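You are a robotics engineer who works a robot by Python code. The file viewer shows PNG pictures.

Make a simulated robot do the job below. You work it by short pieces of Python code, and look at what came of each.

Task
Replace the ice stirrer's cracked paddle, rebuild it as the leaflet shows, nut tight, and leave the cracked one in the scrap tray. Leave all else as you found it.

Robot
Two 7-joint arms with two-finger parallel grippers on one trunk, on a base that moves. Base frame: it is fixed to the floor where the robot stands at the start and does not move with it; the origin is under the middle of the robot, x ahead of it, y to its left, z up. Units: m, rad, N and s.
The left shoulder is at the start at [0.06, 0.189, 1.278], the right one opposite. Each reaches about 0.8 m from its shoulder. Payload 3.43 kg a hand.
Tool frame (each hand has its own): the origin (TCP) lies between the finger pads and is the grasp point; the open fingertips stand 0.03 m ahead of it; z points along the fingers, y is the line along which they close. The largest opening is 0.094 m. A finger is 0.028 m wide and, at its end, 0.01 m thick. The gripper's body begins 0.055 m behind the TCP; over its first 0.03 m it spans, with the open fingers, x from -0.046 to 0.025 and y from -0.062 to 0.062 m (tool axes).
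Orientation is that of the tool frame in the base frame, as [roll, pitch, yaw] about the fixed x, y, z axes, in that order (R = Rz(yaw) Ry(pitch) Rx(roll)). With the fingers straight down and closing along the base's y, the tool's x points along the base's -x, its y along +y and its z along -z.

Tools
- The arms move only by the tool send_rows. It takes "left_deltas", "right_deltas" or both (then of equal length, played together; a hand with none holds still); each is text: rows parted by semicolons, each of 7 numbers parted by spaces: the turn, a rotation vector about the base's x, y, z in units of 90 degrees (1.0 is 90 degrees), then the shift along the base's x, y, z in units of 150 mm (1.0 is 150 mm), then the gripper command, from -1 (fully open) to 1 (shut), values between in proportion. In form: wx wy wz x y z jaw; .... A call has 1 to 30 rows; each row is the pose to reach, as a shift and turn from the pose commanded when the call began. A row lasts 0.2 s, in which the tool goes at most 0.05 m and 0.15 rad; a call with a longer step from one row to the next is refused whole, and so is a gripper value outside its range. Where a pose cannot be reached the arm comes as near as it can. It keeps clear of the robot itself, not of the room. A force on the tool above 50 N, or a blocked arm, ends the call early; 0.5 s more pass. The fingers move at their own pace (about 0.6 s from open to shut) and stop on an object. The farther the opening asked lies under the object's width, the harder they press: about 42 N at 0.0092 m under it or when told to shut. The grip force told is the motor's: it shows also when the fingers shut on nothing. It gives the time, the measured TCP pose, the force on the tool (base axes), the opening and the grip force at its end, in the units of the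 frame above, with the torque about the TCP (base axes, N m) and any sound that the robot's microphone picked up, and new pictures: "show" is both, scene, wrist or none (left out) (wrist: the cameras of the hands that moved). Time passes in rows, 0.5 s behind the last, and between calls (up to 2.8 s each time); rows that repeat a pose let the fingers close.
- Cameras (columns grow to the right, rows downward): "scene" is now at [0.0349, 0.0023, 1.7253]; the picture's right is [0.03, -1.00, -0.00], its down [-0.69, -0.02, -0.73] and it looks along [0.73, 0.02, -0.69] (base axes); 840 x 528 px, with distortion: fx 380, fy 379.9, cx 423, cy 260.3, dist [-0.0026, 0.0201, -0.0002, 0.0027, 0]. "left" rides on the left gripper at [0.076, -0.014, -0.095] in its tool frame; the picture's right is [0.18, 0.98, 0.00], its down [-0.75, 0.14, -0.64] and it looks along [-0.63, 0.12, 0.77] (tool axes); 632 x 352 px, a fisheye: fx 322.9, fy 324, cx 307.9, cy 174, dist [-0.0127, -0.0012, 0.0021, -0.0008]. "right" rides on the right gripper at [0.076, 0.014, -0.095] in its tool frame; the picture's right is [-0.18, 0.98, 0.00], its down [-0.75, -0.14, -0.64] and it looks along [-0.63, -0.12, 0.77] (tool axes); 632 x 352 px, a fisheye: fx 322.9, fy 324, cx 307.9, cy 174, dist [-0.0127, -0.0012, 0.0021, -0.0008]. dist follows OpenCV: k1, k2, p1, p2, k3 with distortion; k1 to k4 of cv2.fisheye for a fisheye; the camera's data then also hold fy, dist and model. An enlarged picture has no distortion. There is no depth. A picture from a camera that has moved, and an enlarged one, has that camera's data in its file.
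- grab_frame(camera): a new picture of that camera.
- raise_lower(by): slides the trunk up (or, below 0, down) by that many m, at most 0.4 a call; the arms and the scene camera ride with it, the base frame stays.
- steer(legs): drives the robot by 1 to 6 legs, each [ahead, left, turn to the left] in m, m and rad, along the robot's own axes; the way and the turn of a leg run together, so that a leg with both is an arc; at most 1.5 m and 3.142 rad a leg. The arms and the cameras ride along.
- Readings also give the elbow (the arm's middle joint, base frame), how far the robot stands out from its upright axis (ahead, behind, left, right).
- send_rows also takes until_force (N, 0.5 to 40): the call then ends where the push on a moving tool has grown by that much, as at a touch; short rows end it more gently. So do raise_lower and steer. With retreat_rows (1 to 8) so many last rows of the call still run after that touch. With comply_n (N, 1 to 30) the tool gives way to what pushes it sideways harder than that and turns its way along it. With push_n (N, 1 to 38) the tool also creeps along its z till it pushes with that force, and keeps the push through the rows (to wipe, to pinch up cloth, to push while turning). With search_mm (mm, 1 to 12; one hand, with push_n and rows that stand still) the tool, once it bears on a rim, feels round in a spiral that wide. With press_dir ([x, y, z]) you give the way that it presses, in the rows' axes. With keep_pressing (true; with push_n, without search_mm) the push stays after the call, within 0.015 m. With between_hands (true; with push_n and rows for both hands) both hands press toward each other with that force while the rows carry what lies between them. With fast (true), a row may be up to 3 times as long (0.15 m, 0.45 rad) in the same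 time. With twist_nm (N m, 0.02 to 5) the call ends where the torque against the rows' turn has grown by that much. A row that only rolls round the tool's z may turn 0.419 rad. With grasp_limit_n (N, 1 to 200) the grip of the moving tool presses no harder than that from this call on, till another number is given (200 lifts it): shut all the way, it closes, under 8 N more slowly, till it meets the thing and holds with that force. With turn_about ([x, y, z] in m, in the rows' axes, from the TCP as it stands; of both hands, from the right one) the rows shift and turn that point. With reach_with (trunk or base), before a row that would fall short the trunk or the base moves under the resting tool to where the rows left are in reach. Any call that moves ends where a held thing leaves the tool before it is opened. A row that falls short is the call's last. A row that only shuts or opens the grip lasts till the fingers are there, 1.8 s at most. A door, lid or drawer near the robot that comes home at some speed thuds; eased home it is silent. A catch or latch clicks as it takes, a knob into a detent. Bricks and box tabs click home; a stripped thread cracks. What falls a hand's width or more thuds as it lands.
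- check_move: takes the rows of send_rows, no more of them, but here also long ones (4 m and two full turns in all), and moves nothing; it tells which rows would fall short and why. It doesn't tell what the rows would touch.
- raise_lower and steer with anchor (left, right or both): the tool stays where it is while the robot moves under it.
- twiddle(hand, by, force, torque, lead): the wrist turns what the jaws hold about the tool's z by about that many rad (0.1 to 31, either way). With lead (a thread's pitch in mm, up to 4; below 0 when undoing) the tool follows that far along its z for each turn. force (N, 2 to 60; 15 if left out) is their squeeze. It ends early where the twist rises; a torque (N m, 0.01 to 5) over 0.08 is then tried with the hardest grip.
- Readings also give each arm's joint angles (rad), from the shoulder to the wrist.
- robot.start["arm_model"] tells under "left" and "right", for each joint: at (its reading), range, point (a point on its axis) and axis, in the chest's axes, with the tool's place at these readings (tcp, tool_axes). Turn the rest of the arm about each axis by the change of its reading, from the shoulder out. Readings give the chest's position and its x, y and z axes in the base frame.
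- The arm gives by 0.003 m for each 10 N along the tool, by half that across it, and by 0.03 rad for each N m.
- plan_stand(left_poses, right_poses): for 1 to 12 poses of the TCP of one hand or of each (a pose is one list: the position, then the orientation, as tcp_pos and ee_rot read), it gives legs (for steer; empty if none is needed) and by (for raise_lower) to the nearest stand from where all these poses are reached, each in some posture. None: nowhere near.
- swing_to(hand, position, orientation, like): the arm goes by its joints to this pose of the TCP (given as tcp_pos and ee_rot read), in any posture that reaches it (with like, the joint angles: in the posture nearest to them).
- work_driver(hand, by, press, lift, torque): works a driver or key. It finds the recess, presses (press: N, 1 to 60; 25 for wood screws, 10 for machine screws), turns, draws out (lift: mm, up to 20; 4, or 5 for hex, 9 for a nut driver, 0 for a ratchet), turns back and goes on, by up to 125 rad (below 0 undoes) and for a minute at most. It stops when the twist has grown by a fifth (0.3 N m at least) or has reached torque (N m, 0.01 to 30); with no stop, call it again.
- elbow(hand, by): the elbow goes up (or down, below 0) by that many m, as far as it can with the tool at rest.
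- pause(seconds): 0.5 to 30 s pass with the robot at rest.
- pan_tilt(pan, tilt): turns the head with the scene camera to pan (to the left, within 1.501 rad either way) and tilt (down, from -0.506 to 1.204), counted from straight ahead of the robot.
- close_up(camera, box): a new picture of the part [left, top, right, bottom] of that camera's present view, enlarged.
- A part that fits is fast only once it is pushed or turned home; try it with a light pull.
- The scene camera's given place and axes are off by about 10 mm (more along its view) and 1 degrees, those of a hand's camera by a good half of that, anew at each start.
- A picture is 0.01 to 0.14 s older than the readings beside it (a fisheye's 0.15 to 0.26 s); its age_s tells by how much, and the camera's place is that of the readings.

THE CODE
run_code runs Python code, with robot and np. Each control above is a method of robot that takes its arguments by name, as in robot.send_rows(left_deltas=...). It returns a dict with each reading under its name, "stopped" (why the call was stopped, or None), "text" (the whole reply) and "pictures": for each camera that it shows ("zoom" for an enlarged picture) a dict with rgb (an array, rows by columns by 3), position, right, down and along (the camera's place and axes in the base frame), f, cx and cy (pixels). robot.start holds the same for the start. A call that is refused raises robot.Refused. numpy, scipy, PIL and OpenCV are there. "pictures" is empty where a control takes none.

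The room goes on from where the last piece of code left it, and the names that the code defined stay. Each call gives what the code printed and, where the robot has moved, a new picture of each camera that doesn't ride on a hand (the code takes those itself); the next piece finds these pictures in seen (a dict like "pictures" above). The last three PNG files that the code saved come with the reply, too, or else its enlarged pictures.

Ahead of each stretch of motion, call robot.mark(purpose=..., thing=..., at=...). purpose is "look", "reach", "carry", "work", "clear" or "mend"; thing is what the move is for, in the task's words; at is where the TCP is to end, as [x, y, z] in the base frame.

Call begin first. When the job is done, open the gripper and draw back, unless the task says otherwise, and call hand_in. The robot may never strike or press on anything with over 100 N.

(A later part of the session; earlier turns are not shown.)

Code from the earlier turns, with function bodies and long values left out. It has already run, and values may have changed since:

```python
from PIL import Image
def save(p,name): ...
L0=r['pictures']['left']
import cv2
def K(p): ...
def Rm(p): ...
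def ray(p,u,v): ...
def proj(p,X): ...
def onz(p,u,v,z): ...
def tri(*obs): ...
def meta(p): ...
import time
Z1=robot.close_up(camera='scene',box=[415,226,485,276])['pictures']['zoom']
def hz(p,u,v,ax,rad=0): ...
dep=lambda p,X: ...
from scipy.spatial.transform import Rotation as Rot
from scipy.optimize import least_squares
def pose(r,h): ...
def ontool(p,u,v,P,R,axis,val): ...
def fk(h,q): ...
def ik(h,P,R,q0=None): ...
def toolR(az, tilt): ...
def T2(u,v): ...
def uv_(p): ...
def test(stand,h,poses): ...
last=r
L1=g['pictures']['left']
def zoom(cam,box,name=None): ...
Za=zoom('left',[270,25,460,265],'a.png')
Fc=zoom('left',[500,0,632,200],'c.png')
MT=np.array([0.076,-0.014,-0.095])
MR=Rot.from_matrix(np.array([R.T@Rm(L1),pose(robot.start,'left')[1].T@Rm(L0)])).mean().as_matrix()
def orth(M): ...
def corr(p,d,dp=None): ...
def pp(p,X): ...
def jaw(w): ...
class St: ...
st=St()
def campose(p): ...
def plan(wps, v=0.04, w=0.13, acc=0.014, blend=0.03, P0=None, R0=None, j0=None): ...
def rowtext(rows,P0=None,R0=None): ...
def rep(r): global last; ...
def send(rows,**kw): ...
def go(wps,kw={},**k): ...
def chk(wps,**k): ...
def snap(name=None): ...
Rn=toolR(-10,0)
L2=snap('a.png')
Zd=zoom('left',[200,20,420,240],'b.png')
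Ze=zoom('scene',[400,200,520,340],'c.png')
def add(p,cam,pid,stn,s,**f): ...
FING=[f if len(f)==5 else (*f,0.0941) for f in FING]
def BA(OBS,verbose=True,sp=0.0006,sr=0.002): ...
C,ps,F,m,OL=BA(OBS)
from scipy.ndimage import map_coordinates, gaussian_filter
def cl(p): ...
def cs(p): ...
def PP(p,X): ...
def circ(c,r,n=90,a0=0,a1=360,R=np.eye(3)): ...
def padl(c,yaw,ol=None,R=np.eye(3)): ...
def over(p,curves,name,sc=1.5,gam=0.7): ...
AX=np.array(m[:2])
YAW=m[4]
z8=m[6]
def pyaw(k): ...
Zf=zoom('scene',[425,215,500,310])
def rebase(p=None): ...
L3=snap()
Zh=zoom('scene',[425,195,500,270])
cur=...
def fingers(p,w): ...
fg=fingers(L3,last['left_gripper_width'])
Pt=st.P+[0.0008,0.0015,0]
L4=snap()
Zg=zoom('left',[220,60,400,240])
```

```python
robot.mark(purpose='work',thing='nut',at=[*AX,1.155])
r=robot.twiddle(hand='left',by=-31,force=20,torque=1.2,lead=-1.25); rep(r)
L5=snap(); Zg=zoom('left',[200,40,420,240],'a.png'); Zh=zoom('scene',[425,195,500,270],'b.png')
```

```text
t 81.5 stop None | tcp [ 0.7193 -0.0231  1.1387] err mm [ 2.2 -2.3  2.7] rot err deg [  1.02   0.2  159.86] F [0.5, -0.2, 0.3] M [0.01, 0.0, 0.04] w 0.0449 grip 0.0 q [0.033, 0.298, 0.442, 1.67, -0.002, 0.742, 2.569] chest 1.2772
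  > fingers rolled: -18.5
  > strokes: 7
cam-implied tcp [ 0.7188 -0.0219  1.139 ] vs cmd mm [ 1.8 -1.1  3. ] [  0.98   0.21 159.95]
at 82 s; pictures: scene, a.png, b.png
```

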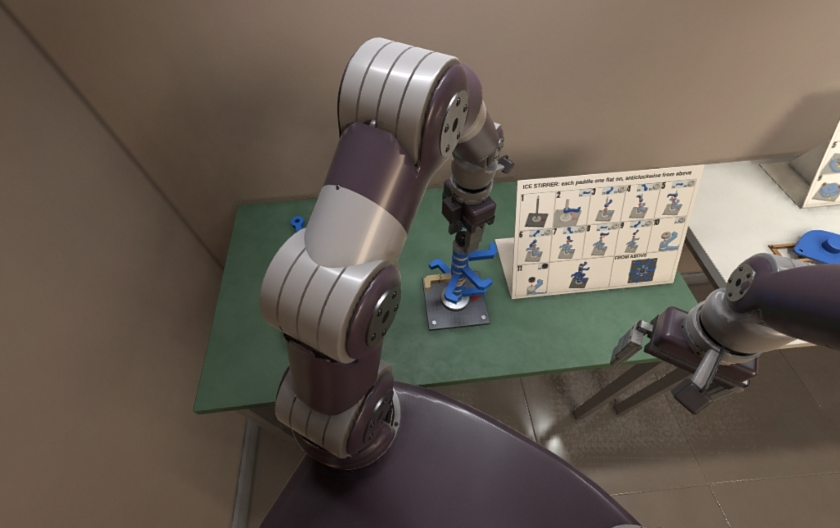

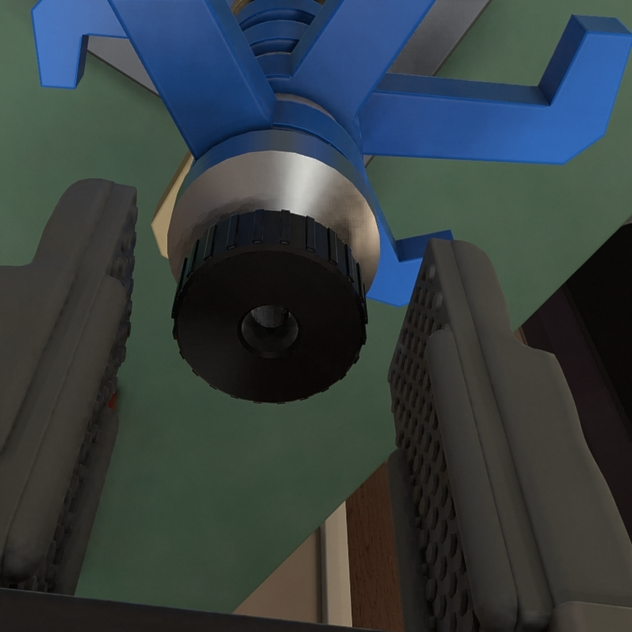

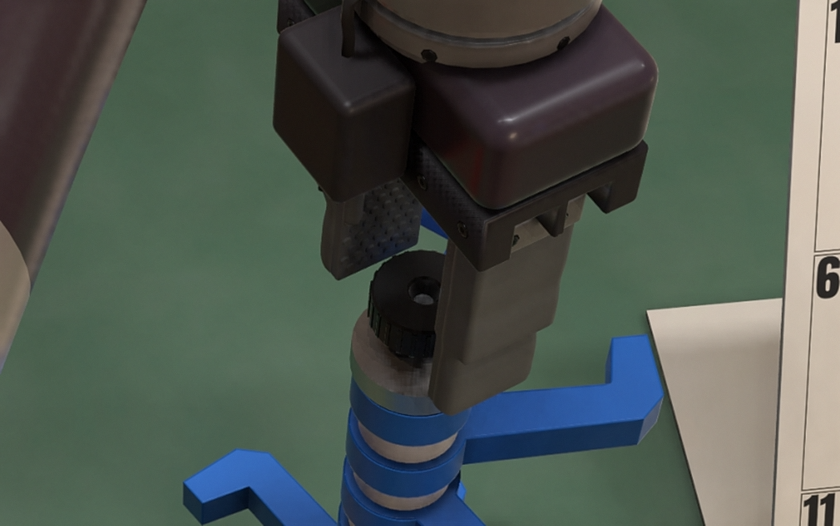

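```python
from scipy.spatial import ConvexHull
D=dict(hr=.018,ht=.014,sr=.015,pitch=.026,z1=1.0875-7*.026,cr=.019,c0=.002,c1=.010,nr=.015,nt=.012,ax=AX[0],ay=AX[1],yaw=YAW,aw=.007,ra=.063,rb=.067,tb=.024,rc=.0775,td=.0013,re=.0694,zb=.878,half=.06,zn=1.1203)
def Rz(a): c,s=np.cos(a),np.sin(a); return np.array([[c,-s,0],[s,c,0],[0,0,1.]])
def prism(poly,z0,z1,c,R):
    poly=np.array(poly,float); e=np.roll(poly,-1,0)-poly; n=np.c_[e[:,1],-e[:,0]]; n/=np.linalg.norm(n,axis=1)[:,None]
    if ((poly.mean(0)-poly[0])@n[0])>0: n=-n
    N=np.vstack([np.c_[n,np.zeros(len(n))],[0,0,1],[0,0,-1]]); d=np.r_[(n*poly).sum(1),z1,-z0]; N=N@R.T; return N,d+N@c
def ngon(r,n=32,a0=0): a=a0+np.arange(n)*2*np.pi/n; return np.c_[r*np.cos(a),r*np.sin(a)]
def e_circ(r,z,n=40): a=(np.arange(n)+.5)*2*np.pi/n; return np.c_[r*np.cos(a),r*np.sin(a),np.full(n,z)],np.c_[-np.sin(a),np.cos(a),np.zeros(n)]
def e_line(a,b,n):
    a=np.array(a,float);b=np.array(b,float);t=np.linspace(.15,.85,n)[:,None]; return a+t*(b-a),np.tile((b-a)/np.linalg.norm(b-a),(n,1))
def e_sil(r,z0,z1,c,R,eye,n=3):
    o=R.T@(eye-c); a=np.arctan2(o[1],o[0]); b=np.arccos(min(r/max(np.hypot(o[0],o[1]),1e-6),1))
    return [e_line([r*np.cos(a+s*b),r*np.sin(a+s*b),z0],[r*np.cos(a+s*b),r*np.sin(a+s*b),z1],n) for s in(1,-1)]
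def pack(E,c,R): return np.vstack([e[0] for e in E])@R.T+c,np.vstack([e[1] for e in E])@R.T
# every part: origin at the middle of its TOP face
def m_cyl(r,t,c,R,eye,sol,bore=None):
    E=[e_circ(r,0),e_circ(r,-t)]+e_sil(r,-t,0,c,R,eye)
    if bore: E.append(e_circ(bore,0,20))
    return (*pack(E,c,R),[prism(ngon(r),-t,0,c,R)] if sol else [])
def m_pad(d,c,R,eye,sol,bore=False):
    w=d['aw']; r0=np.sqrt(d['hr']**2-w*w); pts=[(r0,w),(d['ra'],w),(d['rb'],d['tb']),(d['rc'],d['tb']),(d['rc'],d['td']),(d['re'],-w),(r0,-w)]; t=d['ht']; E=[]
    for z in(0,-t):
        X,T=e_circ(d['hr'],z); E.append((X[3:-3],T[3:-3]))
        for i,n in enumerate([10,5,4,6,4,10]): E.append(e_line([*pts[i],z],[*pts[i+1],z],n))
    for p_ in pts[1:6]: E.append(e_line([*p_,0],[*p_,-t],2))
    E+=e_sil(d['hr'],-t,0,c,R,eye)
    S=[prism(ngon(d['hr']),-t,0,c,R),prism([(0,w),(d['rc'],w),pts[4],pts[5],(0,-w)],-t,0,c,R),prism([pts[1],pts[2],pts[3],(d['rc'],w)],-t,0,c,R)] if sol else []
    return (*pack(E,c,R),S)
def m_bolts(d,sol):
    E=[]; h=d['half']
    for sx in(1,-1):
        for sy in(1,-1): pass
    return None
def hand_solids(P,R,w):
    S=[]
    for s in(1,-1):
        S.append(prism([(-.0155,s*(w/2-.001)),(.0155,s*(w/2-.001)),(.0155,s*(w/2+.013)),(-.0155,s*(w/2+.013))],-.055,.0315,P,R))
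        S.append(prism([(-.016,s*(w/2-.002)),(.016,s*(w/2-.002)),(.016,s*(w/2+.02)),(-.016,s*(w/2+.02))],-.055,.008,P,R))
    S.append(prism([(-.048,-.066),(.028,-.066),(.028,.066),(-.048,.066)],-.12,-.052,P,R)); return S
def visible(X,eye,S,eps=0.0005):
    Dv=eye-X; ok=np.ones(len(X),bool)
    for N,d in S:
        a=X@N.T-(d-0.00015); b=Dv@N.T
        with np.errstate(divide='ignore',invalid='ignore'): t=-a/b
        t0=np.where(b<0,t,-np.inf).max(1); t1=np.where(b>0,t,np.inf).min(1); par=((np.abs(b)<1e-12)&(a>0)).any(1)
        ok&=~((np.maximum(t0,0)<np.minimum(t1,1))&~par)
    return ok
def join(parts): return np.vstack([p[0] for p in parts]),np.vstack([p[1] for p in parts]),sum([p[2] for p in parts],[])
def ztop(k,d=None): d=d or D; return d['z1']+(k-1)*d['pitch']
def stack(d,eye,sol,n,cap=False,nut=None):
    # n: count of parts on the shaft (P1,S1,P2,...,P8 = 15)
    out=[]; I=np.eye(3)
    for i in range(n):
        k=i//2+1
        if i%2==0: out.append(m_pad(d,np.array([d['ax'],d['ay'],ztop(k,d)]),Rz(d['yaw']-np.pi/2+(k-1)*np.pi/3+d.get(f's{k}',0)),eye,sol))
        else: out.append(m_cyl(d['sr'],d['pitch']-d['ht'],np.array([d['ax'],d['ay'],ztop(k+1,d)-d['ht']]),I,eye,sol))
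    if cap: out.append(m_cyl(d['cr'],d['c1']-d['c0'],np.array([d['ax'],d['ay'],ztop(8,d)+d['c1']]),I,eye,sol))
    if nut is not None: out.append(m_cyl(d['nr'],d['nt'],np.array([d['ax'],d['ay'],nut]),I,eye,sol))
    return out
_pre={}
def prep(p):
    k=id(p['rgb'])
    if k not in _pre: _pre[k]=(p['rgb'],gaussian_filter((p['rgb']/255.)**0.6,(0.9,0.9,0)))
    return _pre[k][1]
def search(p,X,T,vis,rng,thr=0.006):
    im=prep(p); uv=PP(p,X); t=PP(p,X+1e-4*T)-uv; L=np.linalg.norm(t,axis=1); t/=L[:,None]+1e-12; n=np.c_[-t[:,1],t[:,0]]
    H,W=im.shape[:2]; ok=vis&(uv[:,0]>3)&(uv[:,0]<W-4)&(uv[:,1]>3)&(uv[:,1]<H-4)&(((X-p['position'])@p['along'])>0.02); idx=np.where(ok)[0]
    s=np.arange(-rng-1,rng+1.01,0.5); prof=0
    for o in(-2,0,2):
        q=uv[idx,None,:]+s[None,:,None]*n[idx,None,:]+o*t[idx,None,:]
        prof=prof+np.stack([map_coordinates(im[...,c],[q[...,1],q[...,0]],order=1,mode='nearest') for c in range(3)],-1)/3
    g=np.linalg.norm(prof[:,2:]-prof[:,:-2],axis=2); sc=s[1:-1]
    pk=np.zeros_like(g,bool); pk[:,1:-1]=(g[:,1:-1]>=g[:,2:])&(g[:,1:-1]>=g[:,:-2])
    j=(np.sqrt(g)*pk*np.exp(-0.5*(sc/(0.7*rng))**2)).argmax(1); j=np.clip(j,1,len(sc)-2); a=np.arange(len(idx)); g0,g1,g2=g[a,j-1],g[a,j],g[a,j+1]
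    off=sc[j]+0.5*np.clip(0.5*(g0-g2)/(g0-2*g1+g2-1e-9),-1,1); good=(g1>thr)&pk[a,j]
    return idx[good],(uv[idx]+off[:,None]*n[idx])[good],n[idx][good]
def efit(views,x0,sig,rngs=(12,8,5,3,3),extra=None,verbose=True):
    # views: list of f(x,sol)->(camera,X,T,solids); x: dict; sig: dict of prior sigmas of the free ones
    keys=list(sig); x=dict(x0); sg=np.array([sig[k] for k in keys]); v0=np.array([x0[k] for k in keys],float); v=np.zeros(len(keys))
    mk=lambda v:{**x0,**dict(zip(keys,v0+v*sg))}
    for rng in rngs:
        M=[]
        for f in views:
            p,X,T,S=f(mk(v),True); M.append(search(p,X,T,visible(X,p['position'],S),rng))
        def res(v):
            x=mk(v); out=[]
            for f,(i,q,n) in zip(views,M):
                p,X,T,_=f(x,False); e=((PP(p,X[i])-q)*n).sum(1); c=max(rng/4,0.8); out.append(np.sign(e)*np.sqrt(np.log1p((e/c)**2))*c/1.5)
            return np.concatenate(out+[v]+([extra(x)] if extra else []))
        s=least_squares(res,v,max_nfev=6,diff_step=None); v=s.x
    sd=np.sqrt(np.diag(np.linalg.inv(s.jac.T@s.jac)))*sg; x=mk(v); n=sum(len(a[0]) for a in M)
    if verbose: print('edges',[len(a[0]) for a in M],'med px',round(float(np.median(np.abs(s.fun[:n]))*1.5),2),{k:(round(x[k],4),round(float(e),4)) for k,e in zip(keys,sd)})
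    return x
def show(f,x,name,sc=1.5):
    p,X,T,S=f(x,True); vis=visible(X,p['position'],S); im=cv2.resize(p['rgb'],None,fx=sc,fy=sc,interpolation=cv2.INTER_CUBIC); im=(255*(im/255.)**.7).astype(np.uint8)
    for u in (PP(p,X[vis])+.5)*sc-.5:
        if np.abs(u).max()<5000: cv2.circle(im,tuple(int(a) for a in np.round(u*16)),24,(255,40,0),-1,cv2.LINE_AA,4)
    Image.fromarray(im).save(name)
six=lambda x,k:np.array([x.get(k+a,0) for a in('x','y','z','a','b','c')])
def camof(p,cam,pid,x):
    q=corr(p,six(x,cam)); dp=six(x,pid); q['position']=q['position']+dp[:3]; Rn_=Rot.from_rotvec(dp[3:]).as_matrix()@Rm(q); q['right'],q['down'],q['along']=Rn_.T; return q
def vstack_(p,cam,pid,n,cap,nutkey,w=None,hp=None):
    hs=hand_solids(*(hp or campose(p)),w) if w else []
    def f(x,sol):
        q=camof(p,cam,pid,x); X,T,S=join(stack(x,q['position'],sol,n,cap,x[nutkey] if nutkey else None)); return q,X,T,S+hs
    return f
X0=dict(D)
for k,c in(('L',C['left']),('S',C['scene'])): X0.update({k+a:b for a,b in zip('xyzabc',c)})
Zi=zoom('left',[170,0,470,230]); X0['zn5']=1.124
V=[vstack_(Za,'L','l1',15,True,'zn',.094),vstack_(Zd,'L','l2',15,True,'zn',.07),vstack_(Zi,'L','l5',15,True,'zn5',.045),vstack_(Zf,'S','s2',15,True,'zn')]
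sig={k:.001 for k in 'hr ht sr cr c0 c1 nt aw ra rb tb rc td re zn zn5 ax ay'.split()}; sig.update(pitch=.0005,z1=.003,yaw=.01)
for pid in('l1','l2','l5','s2'):
    for a in 'xyzabc': X0[pid+a]=0; sig[pid+a]=.0007 if a in 'xyz' else .0015
t0=time.time(); X1=efit(V,X0,sig); print(time.time()-t0)
show(V[1],X1,'a.png'); show(V[2],X1,'b.png'); show(V[3],X1,'c.png')
```

```text
edges [472, 504, 595, 833] med px 0.46 {'hr': (np.float64(0.0178), 0.0), 'ht': (np.float64(0.0139), 0.0001), 'sr': (np.float64(0.0148), 0.0001), 'cr': (np.float64(0.0189), 0.0001), 'c0': (np.float64(0.004), 0.0003), 'c1': (np.float64(0.0129), 0.0002), 'nt': (np.float64(0.0108), 0.0002), 'aw': (np.float64(0.0074), 0.0), 'ra': (np.float64(0.0633), 0.0001), 'rb': (np.float64(0.0673), 0.0001), 'tb': (np.float64(0.024), 0.0001), 'rc': (np.float64(0.0781), 0.0001), 'td': (np.float64(0.001), 0.0002), 're': (np.float64(0.0697), 0.0002), 'zn': (np.float64(1.1195), 0.0004), 'zn5': (np.float64(1.1235), 0.0004), 'ax': (np.float64(0.7173), 0.0004), 'ay': (np.float64(-0.0224), 0.0004), 'pitch': (np.float64(0.0256), 0.0001), 'z1': (np.float64(0.9069), 0.0006), 'yaw': (np.float64(0.6397), 0.001), 'l1x': (np.float64(0.0001), 0.0004), 'l1y': (np.float64(0.0), 0.0004), 'l1z': (np.float64(-0.0003), 0.0004), 'l1a': (np.float64(-0.0003), 0.0009), 'l1b': (np.float64(-0.0006), 0.001), 'l1c': (np.float64(-0.0006), 0.0011), 'l2x': (np.float64(0.0008), 0.0004), 'l2y': (np.float64(-0.0), 0.0004), 'l2z': (np.float64(-0.0011), 0.0004), 'l2a': (np.float64(0.0001), 0.0006), 'l2b': (np.float64(-0.0009), 0.0007), 'l2c': (np.float64(0.0014), 0.001), 'l5x': (np.float64(-0.0022), 0.0004), 'l5y': (np.float64(-0.0006), 0.0004), 'l5z': (np.float64(0.0008), 0.0004), 'l5a': (np.float64(0.0026), 0.0005), 'l5b': (np.float64(-0.0007), 0.0006), 'l5c':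 (np.float64(-0.0), 0.001), 's2x': (np.float64(0.0008), 0.0006), 's2y': (np.float64(0.0006), 0.0005), 's2z': (np.float64(0.0011), 0.0006), 's2a': (np.float64(-0.001), 0.0006), 's2b': (np.float64(0.0004), 0.0007), 's2c': (np.float64(0.0001), 0.0009)}
58.01911926269531
at 82 s; pictures: a.png, b.png, c.png
```

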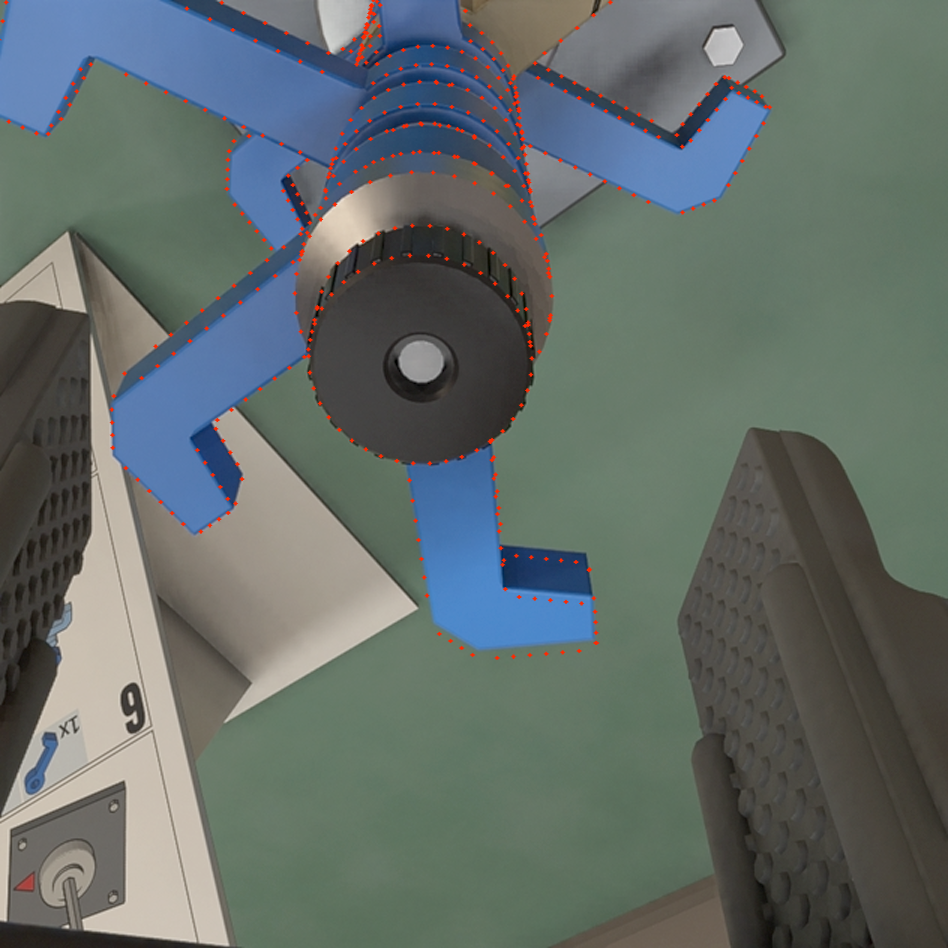

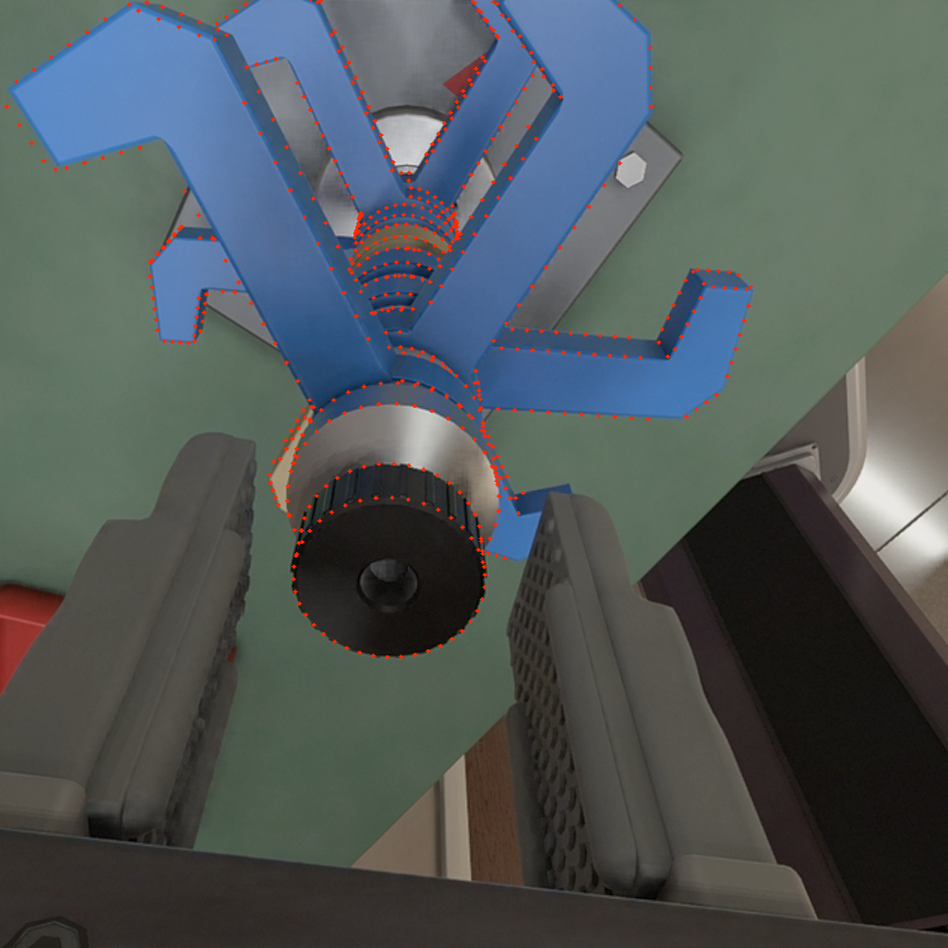

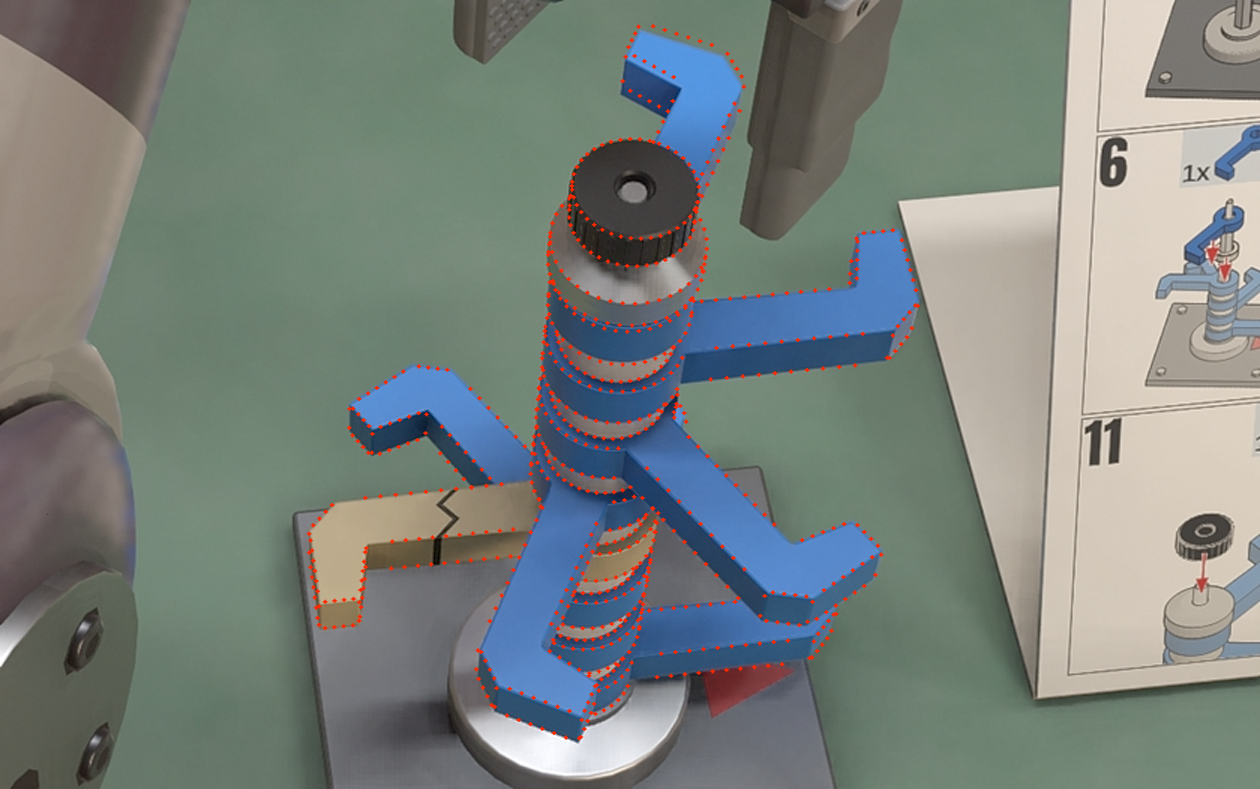

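```python
_stack_cache={}
DK='hr ht sr pitch z1 cr c0 c1 nr nt ax ay yaw aw ra rb tb rc td re'.split()
def stack(d,eye,sol,n,cap=False,nut=None):
    key=(tuple(d[k] for k in DK),tuple(d.get(f's{k}',0) for k in range(1,9)),tuple(d.get(f'd{k}',0) for k in range(1,9)),n,cap,nut,tuple(np.round(eye,2)),sol)
    if key in _stack_cache: return _stack_cache[key]
    out=[]; I=np.eye(3)
    for i in range(n):
        k=i//2+1
        if i%2==0: out.append(m_pad(d,np.array([d['ax'],d['ay'],ztop(k,d)]),Rz(d['yaw']-np.pi/2+(k-1)*np.pi/3+d.get(f's{k}',0))@Rot.from_rotvec([0,d.get(f'd{k}',0),0]).as_matrix(),eye,sol))
        else: out.append(m_cyl(d['sr'],d['pitch']-d['ht'],np.array([d['ax'],d['ay'],ztop(k+1,d)-d['ht']]),I,eye,sol))
    if cap: out.append(m_cyl(d['cr'],d['c1']-d['c0'],np.array([d['ax'],d['ay'],ztop(8,d)+d['c1']]),I,eye,sol))
    if nut is not None: out.append(m_cyl(d['nr'],d['nt'],np.array([d['ax'],d['ay'],nut]),I,eye,sol))
    if len(_stack_cache)>300: _stack_cache.clear()
    _stack_cache[key]=[join(out)]; return _stack_cache[key]
def extra(x):
    out=[]
    for p,u,v,(a,b),w in FING:
        q=dict(p); q['position']=MT; q['right'],q['down'],q['along']=MR.T
        out+=list((pp(corr(q,six(x,'L')),[a*x['f0'],b*(x['f1']+w/2),x['f2']])-[u,v])/(p['f']/2500))
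    return np.array(out)
X0=dict(X1); X0.update(f0=.0138,f1=.001,f2=.03,d8=.02,d7=0,s8=0,s7=0,s6=0)
sig={k:.0007 for k in 'hr ht sr cr c0 c1 nt nr aw ra rb tb rc td re'.split()}; sig.update(zn=.002,zn5=.002,ax=.002,ay=.002,pitch=.0005,z1=.003,yaw=.01,f0=.0005,f1=.0007,f2=.0003,d8=.02,d7=.01,s8=.01,s7=.01,s6=.01)
for pid in('l1','l2','l5','s2'):
    for a in 'xyzabc': X0[pid+a]=0; sig[pid+a]=.0007 if a in 'xyz' else .0012
for a in 'xyzabc': sig['L'+a]=.002 if a in 'xyz' else .005; sig['S'+a]=.003 if a in 'xyz' else .004
t0=time.time(); X2=efit(V,X0,sig,rngs=(8,4,3),extra=extra,verbose=False); print(time.time()-t0)
print({k:round(float(v),4) for k,v in X2.items()}); print(np.round(extra(X2),1))
```

```text
21.49636483192444
{'hr': 0.0179, 'ht': 0.014, 'sr': 0.0148, 'pitch': 0.0259, 'z1': 0.9046, 'cr': 0.0191, 'c0': 0.0043, 'c1': 0.0132, 'nr': 0.0151, 'nt': 0.0106, 'ax': 0.7177, 'ay': -0.0221, 'yaw': 0.6403, 'aw': 0.0074, 'ra': 0.0636, 'rb': 0.0676, 'tb': 0.024, 'rc': 0.0784, 'td': 0.001, 're': 0.07, 'zb': 0.878, 'half': 0.06, 'zn': 1.1194, 'Lx': 0.0055, 'Ly': 0.0019, 'Lz': 0.0033, 'La': 0.0059, 'Lb': 0.0034, 'Lc': 0.0014, 'Sx': -0.0111, 'Sy': 0.0046, 'Sz': -0.0071, 'Sa': -0.0161, 'Sb': -0.0079, 'Sc': -0.0046, 'zn5': 1.1232, 'l1x': 0.0001, 'l1y': -0.0001, 'l1z': -0.0002, 'l1a': 0.0001, 'l1b': 0.0, 'l1c': 0.0001, 'l2x': 0.0013, 'l2y': 0.0002, 'l2z': -0.0009, 'l2a': 0.0013, 'l2b': -0.0006, 'l2c': 0.0008, 'l5x': -0.0015, 'l5y': -0.0003, 'l5z': 0.0009, 'l5a': 0.0014, 'l5b': 0.0004, 'l5c': -0.0005, 's2x': 0.0001, 's2y': 0.0001, 's2z': 0.0003, 's2a': -0.0002, 's2b': 0.0005, 's2c': -0.0002, 'f0': 0.0141, 'f1': 0.0017, 'f2': 0.03, 'd8': 0.0416, 'd7': -0.0031, 's8': -0.0037, 's7': -0.0049, 's6': -0.0008}
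[ 0.2 -0.4  0.2  2.5  3.2  2.1 -0.8  3.1 -2.3  0.4 -0.2 -6.6 -0.4 -1.4]
at 82 s; pictures: none, as the robot has not moved
```

```python
G=dict(X2); AX=np.array([G['ax'],G['ay']]); YAW=G['yaw']; C['left']=six(G,'L'); C['scene']=six(G,'S')
r=robot.twiddle(hand='left',by=-31,force=20,torque=1.2,lead=-1.25); rep(r)
L6=snap(); Zi=zoom('left',[170,0,470,230],'a.png'); Zh=zoom('scene',[425,195,500,270],'b.png')
```

```text
t 123.2 stop it has come off its thread and is still held | tcp [ 0.7198 -0.0215  1.1468] err mm [ 2.7 -0.7 10.8] rot err deg [  1.24   0.55 160.03] F [1.5, -1.6, -1.0] M [-0.02, -0.06, -0.03] w 0.029 grip 19.9 q [0.038, 0.274, 0.456, 1.656, 0.003, 0.77, 2.562] chest 1.2772
  > fingers rolled: -9.425
  > strokes: 4
  > stopped: it has come off its thread and is still held
cam-implied tcp [ 0.7192 -0.0217  1.1475] vs cmd mm [ 2.1 -0.9 11.5] [  1.34   0.59 160.07]
at 123 s; pictures: scene, a.png, b.png
```

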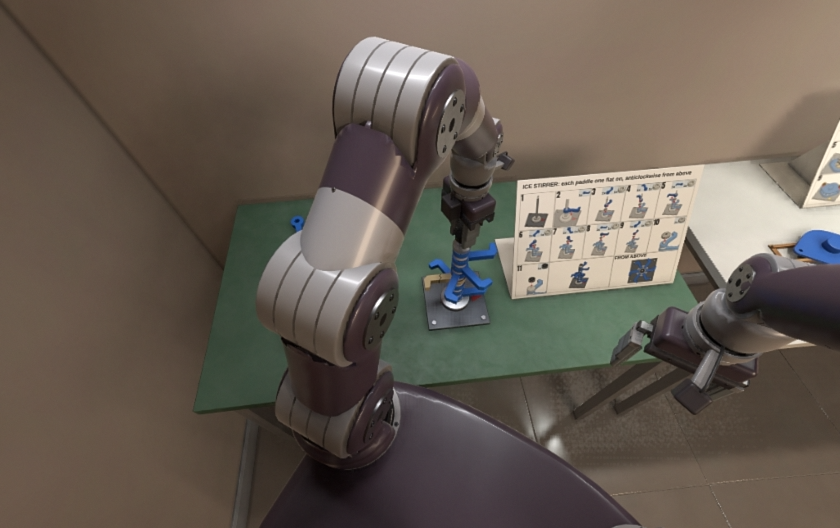

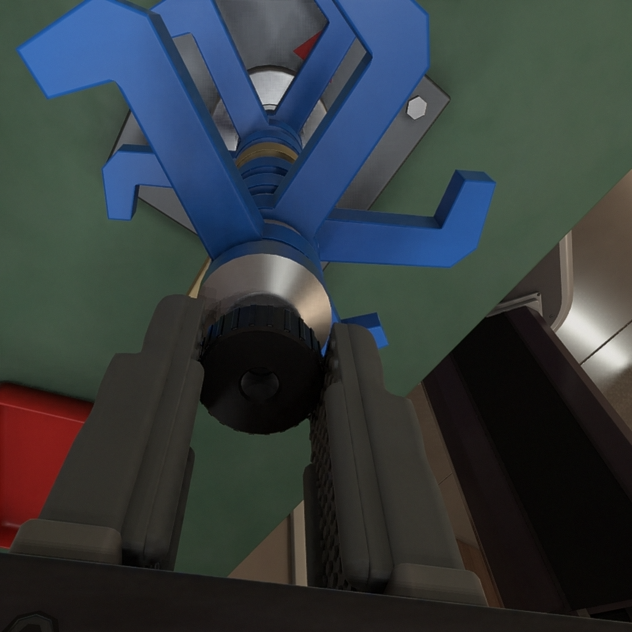

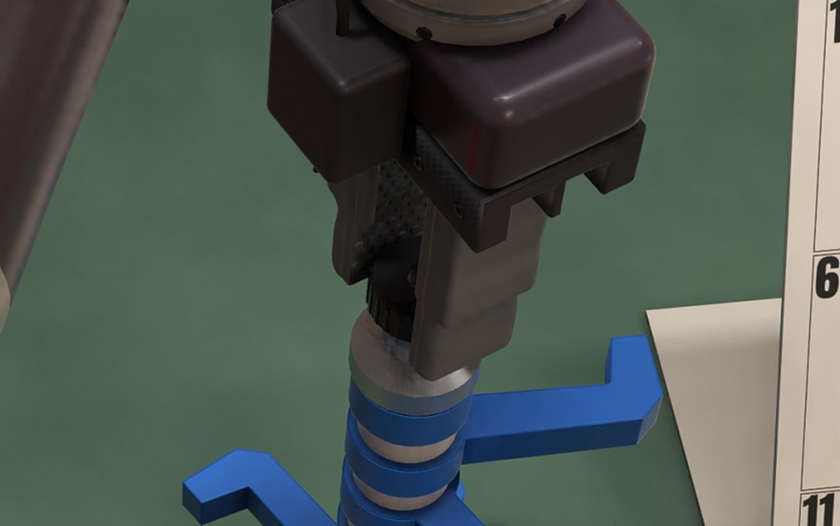

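```python
A=AX.copy(); hd=YAW; U=np.array([np.cos(hd),np.sin(hd)]); V=np.array([-U[1],U[0]]); HD=np.degrees(hd)
print('tray corner tri',tri((cl(Fc),258,440),(cl(L0),303,175)),tri((cl(Fc),297,522),(cl(L0),353,220)),tri((cl(Fc),499,296),(cl(L0),402,97)))
for z in(.885,.895): print(z,[uv_(onz(cl(Fc),*uv,z)) for uv in[(258,440),(297,522),(484,420),(499,296)]])
print('spare',tri((cl(L1),588,173),(cl(L2),601,60),(cs(seen['scene']),297,221)))
print(uv_(onz(cl(L2),601,60,.879)),uv_(onz(cl(L2),591,33,.879)))
print('leaflet corner',tri((cl(Za),47,320),(cl(Zd),46,155)),'rear',tri((cl(Za),176,514),(cl(Zd),279,405)))
print('plate corner top',tri((cl(Za),379,66),(cs(Ze),304,486)))
print('shoulder',uv_([0.2797+0.056,-0.232+0.19]))
```

```text
tray corner tri (array([0.5526, 0.1424, 0.8749]), [0.00521574741431065, 0.00521574741431068]) (array([0.6225, 0.2402, 0.8924]), [0.0017562715507520314, 0.0017562715507520089]) (array([0.4077, 0.2475, 0.8879]), [0.0064169367350591575, 0.006416936735059405])
0.885 [array([-0.0444,  0.222 ]), array([0.0888, 0.2736]), array([0.0388, 0.4443]), array([-0.0798,  0.4093])]
0.895 [array([-0.049 ,  0.2164]), array([0.0804, 0.2665]), array([0.0317, 0.4323]), array([-0.0835,  0.3983])]
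spare (array([0.7162, 0.4901, 0.8733]), [0.0015748453242840417, 0.0016746165946708621, 0.0008959954089474343])
[0.2987 0.4078] [0.2385 0.3921]
leaflet corner (array([ 0.7884, -0.1455,  0.8683]), [0.00038593653906546173, 0.00038593653906542996]) rear (array([ 0.9423, -0.0321,  0.8673]), [2.2200738397304683e-05, 2.2200738397003465e-05])
plate corner top (array([ 0.6134, -0.0064,  0.8696]), [0.00011004849833344148, 0.00011004849833348608])
shoulder [-0.3182  0.2122]
at 123 s; pictures: none, as the robot has not moved
```

```python
def boxpts(lo,hi,step=0.006):
    g=[np.linspace(a,b,max(int((b-a)/step)+1,2)) for a,b in zip(lo,hi)]; X=np.stack(np.meshgrid(*g,indexing='ij'),-1).reshape(-1,3)
    return X[(np.isclose(X,lo)|np.isclose(X,hi)).any(1)]
_body=np.vstack([boxpts([-.025,-.062,-.1],[.025,.062,-.055]),boxpts([-.046,-.025,-.11],[-.025,.025,-.055])]+[circ([0,0,z],.05,24) for z in np.arange(-.24,-.1,.015)])
_cam=boxpts([-.014,-.014,-.028],[.014,.014,.002],.007)@MR.T+[.0745,-.011,-.0945]
def handpts(P,R,w):
    f=np.vstack([np.vstack([boxpts([-.014,w/2,.005],[.014,w/2+.011,.03],.005),boxpts([-.015,w/2,-.055],[.015,w/2+.018,.005])])*[1,s,1] for s in(1,-1)])
    return {k:X@R.T+P for k,X in dict(finger=f,body=_body,cam=_cam).items()}
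def sdist(X,S): return min(float((X@N.T-d).max(1).min()) for N,d in S) if S else 9
ZT=0.865
TRAY=np.array([T2(*a) for a in[(-.05,.216),(.088,.266),(.035,.444),(-.095,.40)]])
def obst(n,cap=False,laid=True):
    o=dict(stack=join(stack(G,np.array([0,0,2.]),True,n,cap))[2],shaft=[prism(ngon(.008,8),.87,1.12,np.r_[AX,0],np.eye(3))],plate=[prism([T2(a*.075,b*.075) for a,b in[(1,1),(-1,1),(-1,-1),(1,-1)]],.86,.878,np.zeros(3),np.eye(3))],
      tray=[prism(TRAY,.86,.893,np.zeros(3),np.eye(3))],leaf=[prism([T2(*a) for a in[(-.02,-.14),(.18,-.14),(.18,-.6),(-.02,-.6)]],.86,1.13,np.zeros(3),np.eye(3))])
    if laid: o.update({k:v['S'] for k,v in LAID.items()})
    return o
LAID={}
def clear(rows,o,w=None,skip=()):
    best={}
    for i,(P,R,j) in enumerate(rows):
        H=handpts(P,R,w or (1-j)*.047)
        for a,X in H.items():
            for b,S in o.items():
                if (a,b) in skip: continue
                d=sdist(X,S)
                if d<best.get((a,b),(9,))[0]: best[(a,b)]=(d,i)
            d=X[:,2].min()-ZT
            if d<best.get((a,'table'),(9,))[0]: best[(a,'table')]=(d,i)
    print('clear mm:',{f'{a}-{b}':(round(d*1000),i) for (a,b),(d,i) in best.items() if d<0.025})
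def resync():
    p=robot.grab_frame(camera='left')['pictures']['left']; rebase(p)
resync(); st.j=1.0
R0_=st.R; pn=T2(-.085,.16); Rd=toolR(HD,0)
az=lambda R: np.degrees(np.arctan2(-R[1,0],-R[0,0]))
print(az(R0_))
wps=[(st.P+[0,0,.022],R0_,1,0.015),([*T2(-.07,.15),1.15],toolR(75,0),1),([*pn,1.03],Rd,1),([*pn,.912],Rd,1)]
rows=plan(wps); clear(rows,obst(15,True),w=.03); chk(wps)
```

```text
150.05161666224956
clear mm: {'finger-shaft': (7, 0), 'finger-tray': (25, 21), 'finger-table': (17, 22)}
23 rows: every row is in reach
at 123 s; pictures: scene
```

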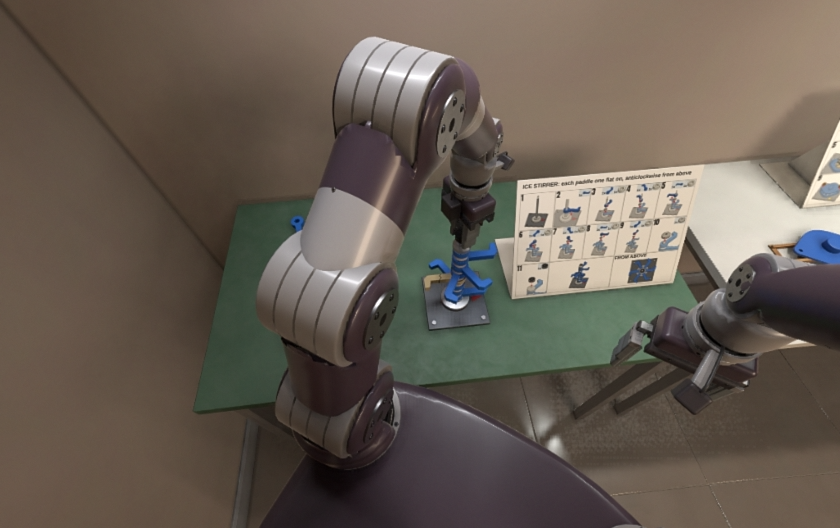

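```python
robot.mark(purpose='carry',thing='nut',at=[*pn,.895])
wps=[(st.P+[0,0,.034],R0_,1,0.015),([*T2(-.07,.15),1.16],toolR(75,0),1),([*pn,1.03],Rd,1),([*pn,.912],Rd,1)]
r=go(wps); 
if not r['stopped']:
    L7=snap(); Zi=zoom('left',[170,0,470,230],'a.png'); Zh=zoom('scene',[430,215,495,270],'b.png')
```

```text
t 128.4 stop None | tcp [0.5533 0.0534 0.9092] err mm [-0.6 -2.  -2.8] rot err deg [-0.15 -0.04  0.13] F [-0.4, -0.4, -0.2] M [0.0, -0.01, -0.01] w 0.029 grip 19.9 q [0.403, 0.26, 1.375, 1.485, 0.145, 0.021, 0.08] chest 1.2768
  > left joints allow a turn about the tool's z of: [5.934, -5.585]
cam-implied tcp [0.5529 0.055  0.9111] vs cmd mm [-1.  -0.4 -0.9] [-0.18  0.    0.19]
at 128 s; pictures: scene, a.png, b.png
```

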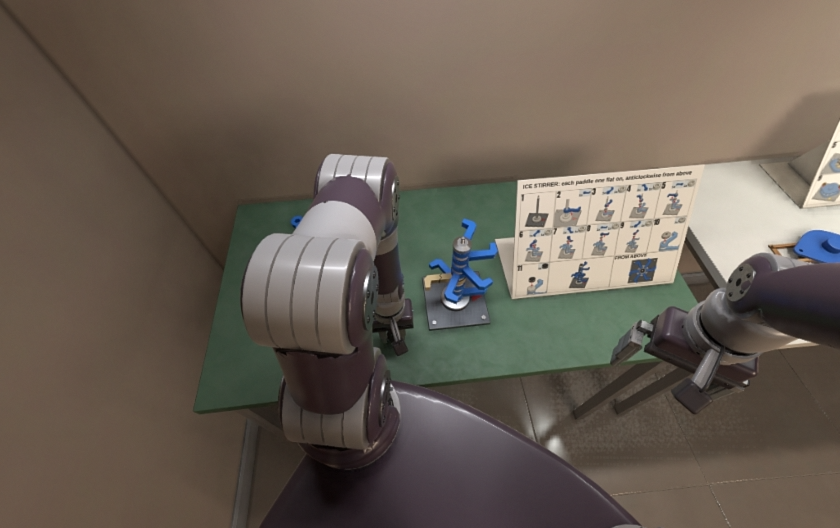

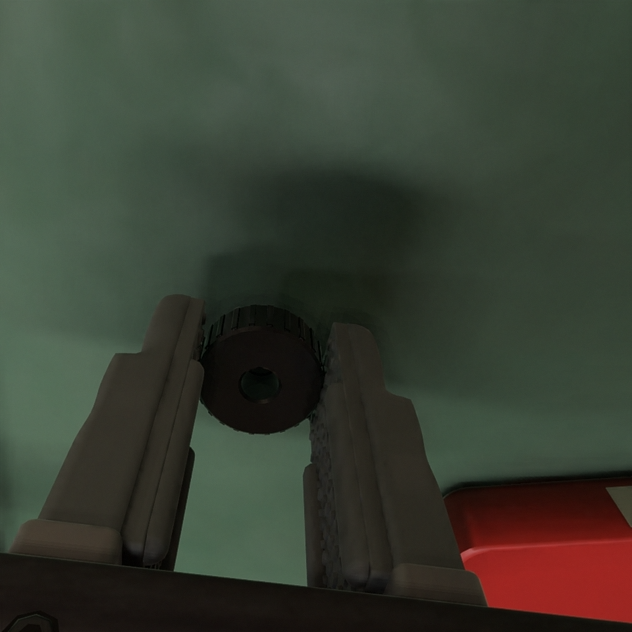

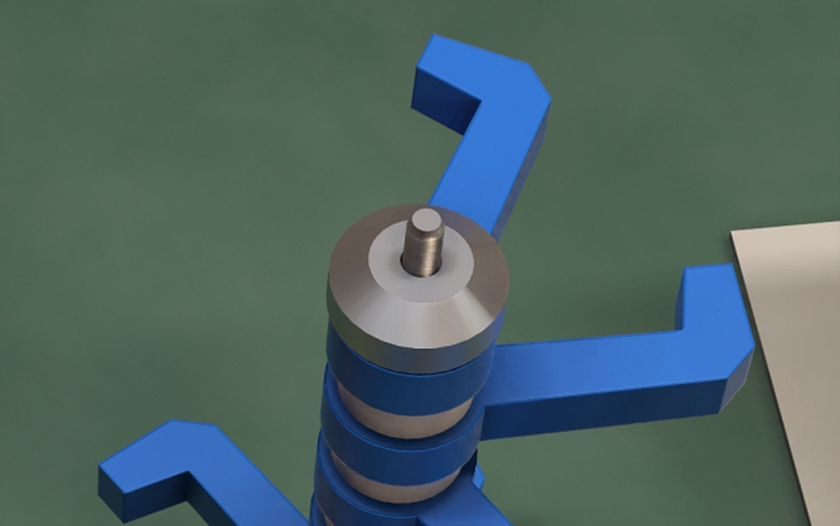

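```python
rows=[(st.P+[0,0,-0.003*k],st.R,1) for k in range(1,10)]
r=send(rows,until_force=3); L8=snap(); Zi=zoom('left',[200,60,420,230],'a.png')
```

```text
t 130.4 stop stopped in row 8 (left hand): the force on the tool changed by as much as was asked; the commanded pose now lies on the row's line, as far along as the tool got | tcp [0.5528 0.0542 0.8931] err mm [0. 0. 0.] rot err deg [0. 0. 0.] F [0.8, 0.3, -1.1] M [0.0, -0.04, -0.02] w 0.029 grip 20.4 q [0.405, 0.295, 1.442, 1.386, 0.161, 0.023, 0.061] chest 1.2768
  > left joints allow a turn about the tool's z of: [5.934, -5.585]
  > stopped in row 8 (left hand): the force on the tool changed by as much as was asked; the commanded pose now lies on the row's line, as far along as the tool got
cam-implied tcp [0.552  0.0549 0.8941] vs cmd mm [-0.8  0.7  1. ] [ 0.1   0.1  -0.02]
at 130 s; pictures: scene, a.png
```

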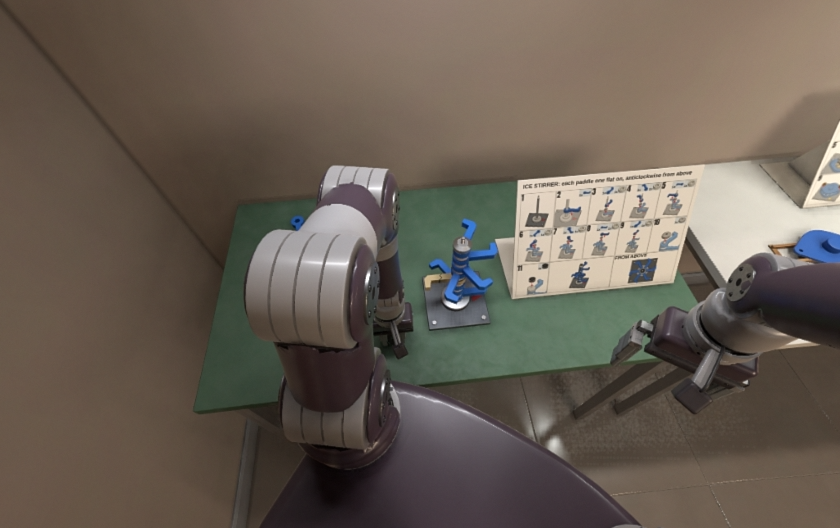

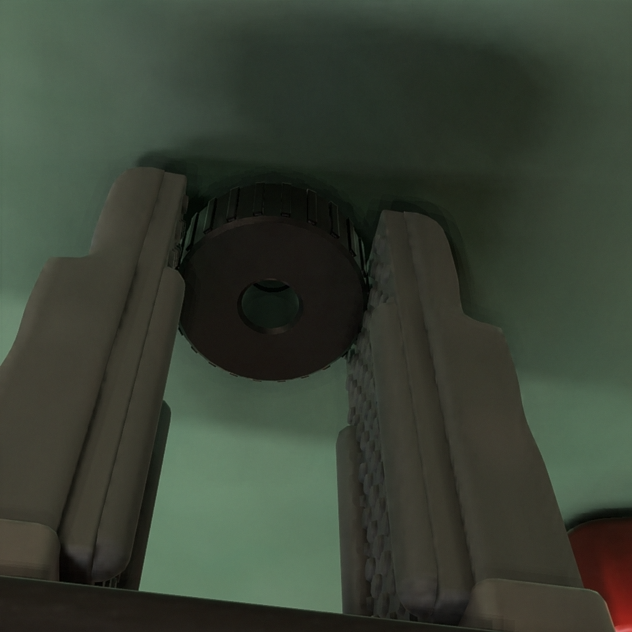

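```python
ZT=0.8635
st.P=np.r_[pn+[-.0008,-.0004],0.8937]; st.R=Rd
PLACE={'nut':(st.P.copy(),Rd)}
robot.mark(purpose='clear',thing='nut',at=[*pn,.90])
send([(st.P+[0,0,.0005],Rd,jaw(.04)),(st.P+[0,0,.001],Rd,jaw(.052))])
Nn=zoom('left',[200,60,420,230],'c.png')
LAID['nut']=dict(S=[prism(ngon(.015),ZT,ZT+.014,np.r_[pn,0],np.eye(3))])
R8=toolR(np.degrees(pyaw(8)),0); jo=jaw(.052)
wps=[([*pn,1.03],Rd,jo),([*T2(-.06,.12),1.165],toolR(25,0),jo),([*AX,1.17],R8,jo),([*AX,1.121],R8,jo,0.015)]
rows=plan(wps); clear(rows,obst(15,True))
robot.mark(purpose='reach',thing='cap',at=[*AX,1.121])
send(rows)
def locate(n,cap=False,name='a.png',box=[170,0,470,230],more=None,nut=None,x0={},sig0={},rngs=(14,8,4,3),w=None):
    # true tool pose from the hand camera's view of the stack
    p=zoom('left',box); w=w or last['left_gripper_width']; hs=hand_solids(*campose(p),w); P,R=campose(p)
    def f(x,sol):
        q=camof(p,'L','q',x); dp=six(x,'q'); Rt=Rot.from_rotvec(dp[3:]).as_matrix()@R; Pt=np.array(p['position'])+dp[:3]-Rt@MT
        parts=list(stack(x,np.array(p['position']),sol,n,cap,nut))+(more(x,Pt,Rt,q['position'],sol) if more else [])
        X,T,S=join(parts); return q,X,T,S+hs
    x={**G,**{'q'+a:0. for a in 'xyzabc'},**x0}; sig={**{'q'+a:(.0012 if a in 'xyz' else .0015) for a in 'xyzabc'},**sig0}
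    x=efit([f],x,sig,rngs=rngs); show(f,x,name)
    dp=six(x,'q'); Rt=Rot.from_rotvec(dp[3:]).as_matrix()@R; Pt=np.array(p['position'])+dp[:3]-Rt@MT
    print('true tcp',Pt,'minus cmd mm',np.round((Pt-st.P)*1000,2),'deg',np.round(np.degrees(Rot.from_matrix(Rt@st.R.T).as_rotvec()),2))
    return Pt,Rt,x,p
Pt,Rt,x,p=locate(15,True)
```

```text
t 131.4 stop None | tcp [0.5528 0.0541 0.8961] err mm [-0.3 -0.9  1.4] rot err deg [-0.31 -0.02  0.13] F [0.1, -1.3, 0.1] M [0.05, 0.0, -0.01] w 0.052 grip 0.1 q [0.405, 0.291, 1.436, 1.393, 0.159, 0.024, 0.063] chest 1.2768
  > left joints allow a turn about the tool's z of: [5.934, -5.585]
clear mm: {'finger-stack': (7, 15), 'finger-shaft': (16, 12), 'finger-tray': (23, 0), 'finger-nut': (11, 0), 'finger-table': (11, 0)}
t 135.3 stop None | tcp [ 0.7179 -0.0225  1.1211] err mm [ 0.2 -0.4  0.1] rot err deg [0.01 0.23 0.05] F [-0.3, -0.6, -1.0] M [-0.01, -0.04, -0.01] w 0.052 grip 0.1 q [0.033, 0.312, 0.487, 1.672, 0.0, 0.672, 0.068] chest 1.2794
  > left joints allow a turn about the tool's z of: [2.967, -2.793]
edges [601] med px 0.44 {'qx': (np.float64(0.0006), 0.0002), 'qy': (np.float64(0.0006), 0.0001), 'qz': (np.float64(0.0008), 0.0002), 'qa': (np.float64(0.0022), 0.0006), 'qb': (np.float64(0.0009), 0.0007), 'qc': (np.float64(-0.0005), 0.0008)}
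true tcp [ 0.7177 -0.0227  1.1212] minus cmd mm [ 0.02 -0.66  0.22] deg [0.09 0.23 0.07]
at 135 s; pictures: scene, c.png, a.png
```

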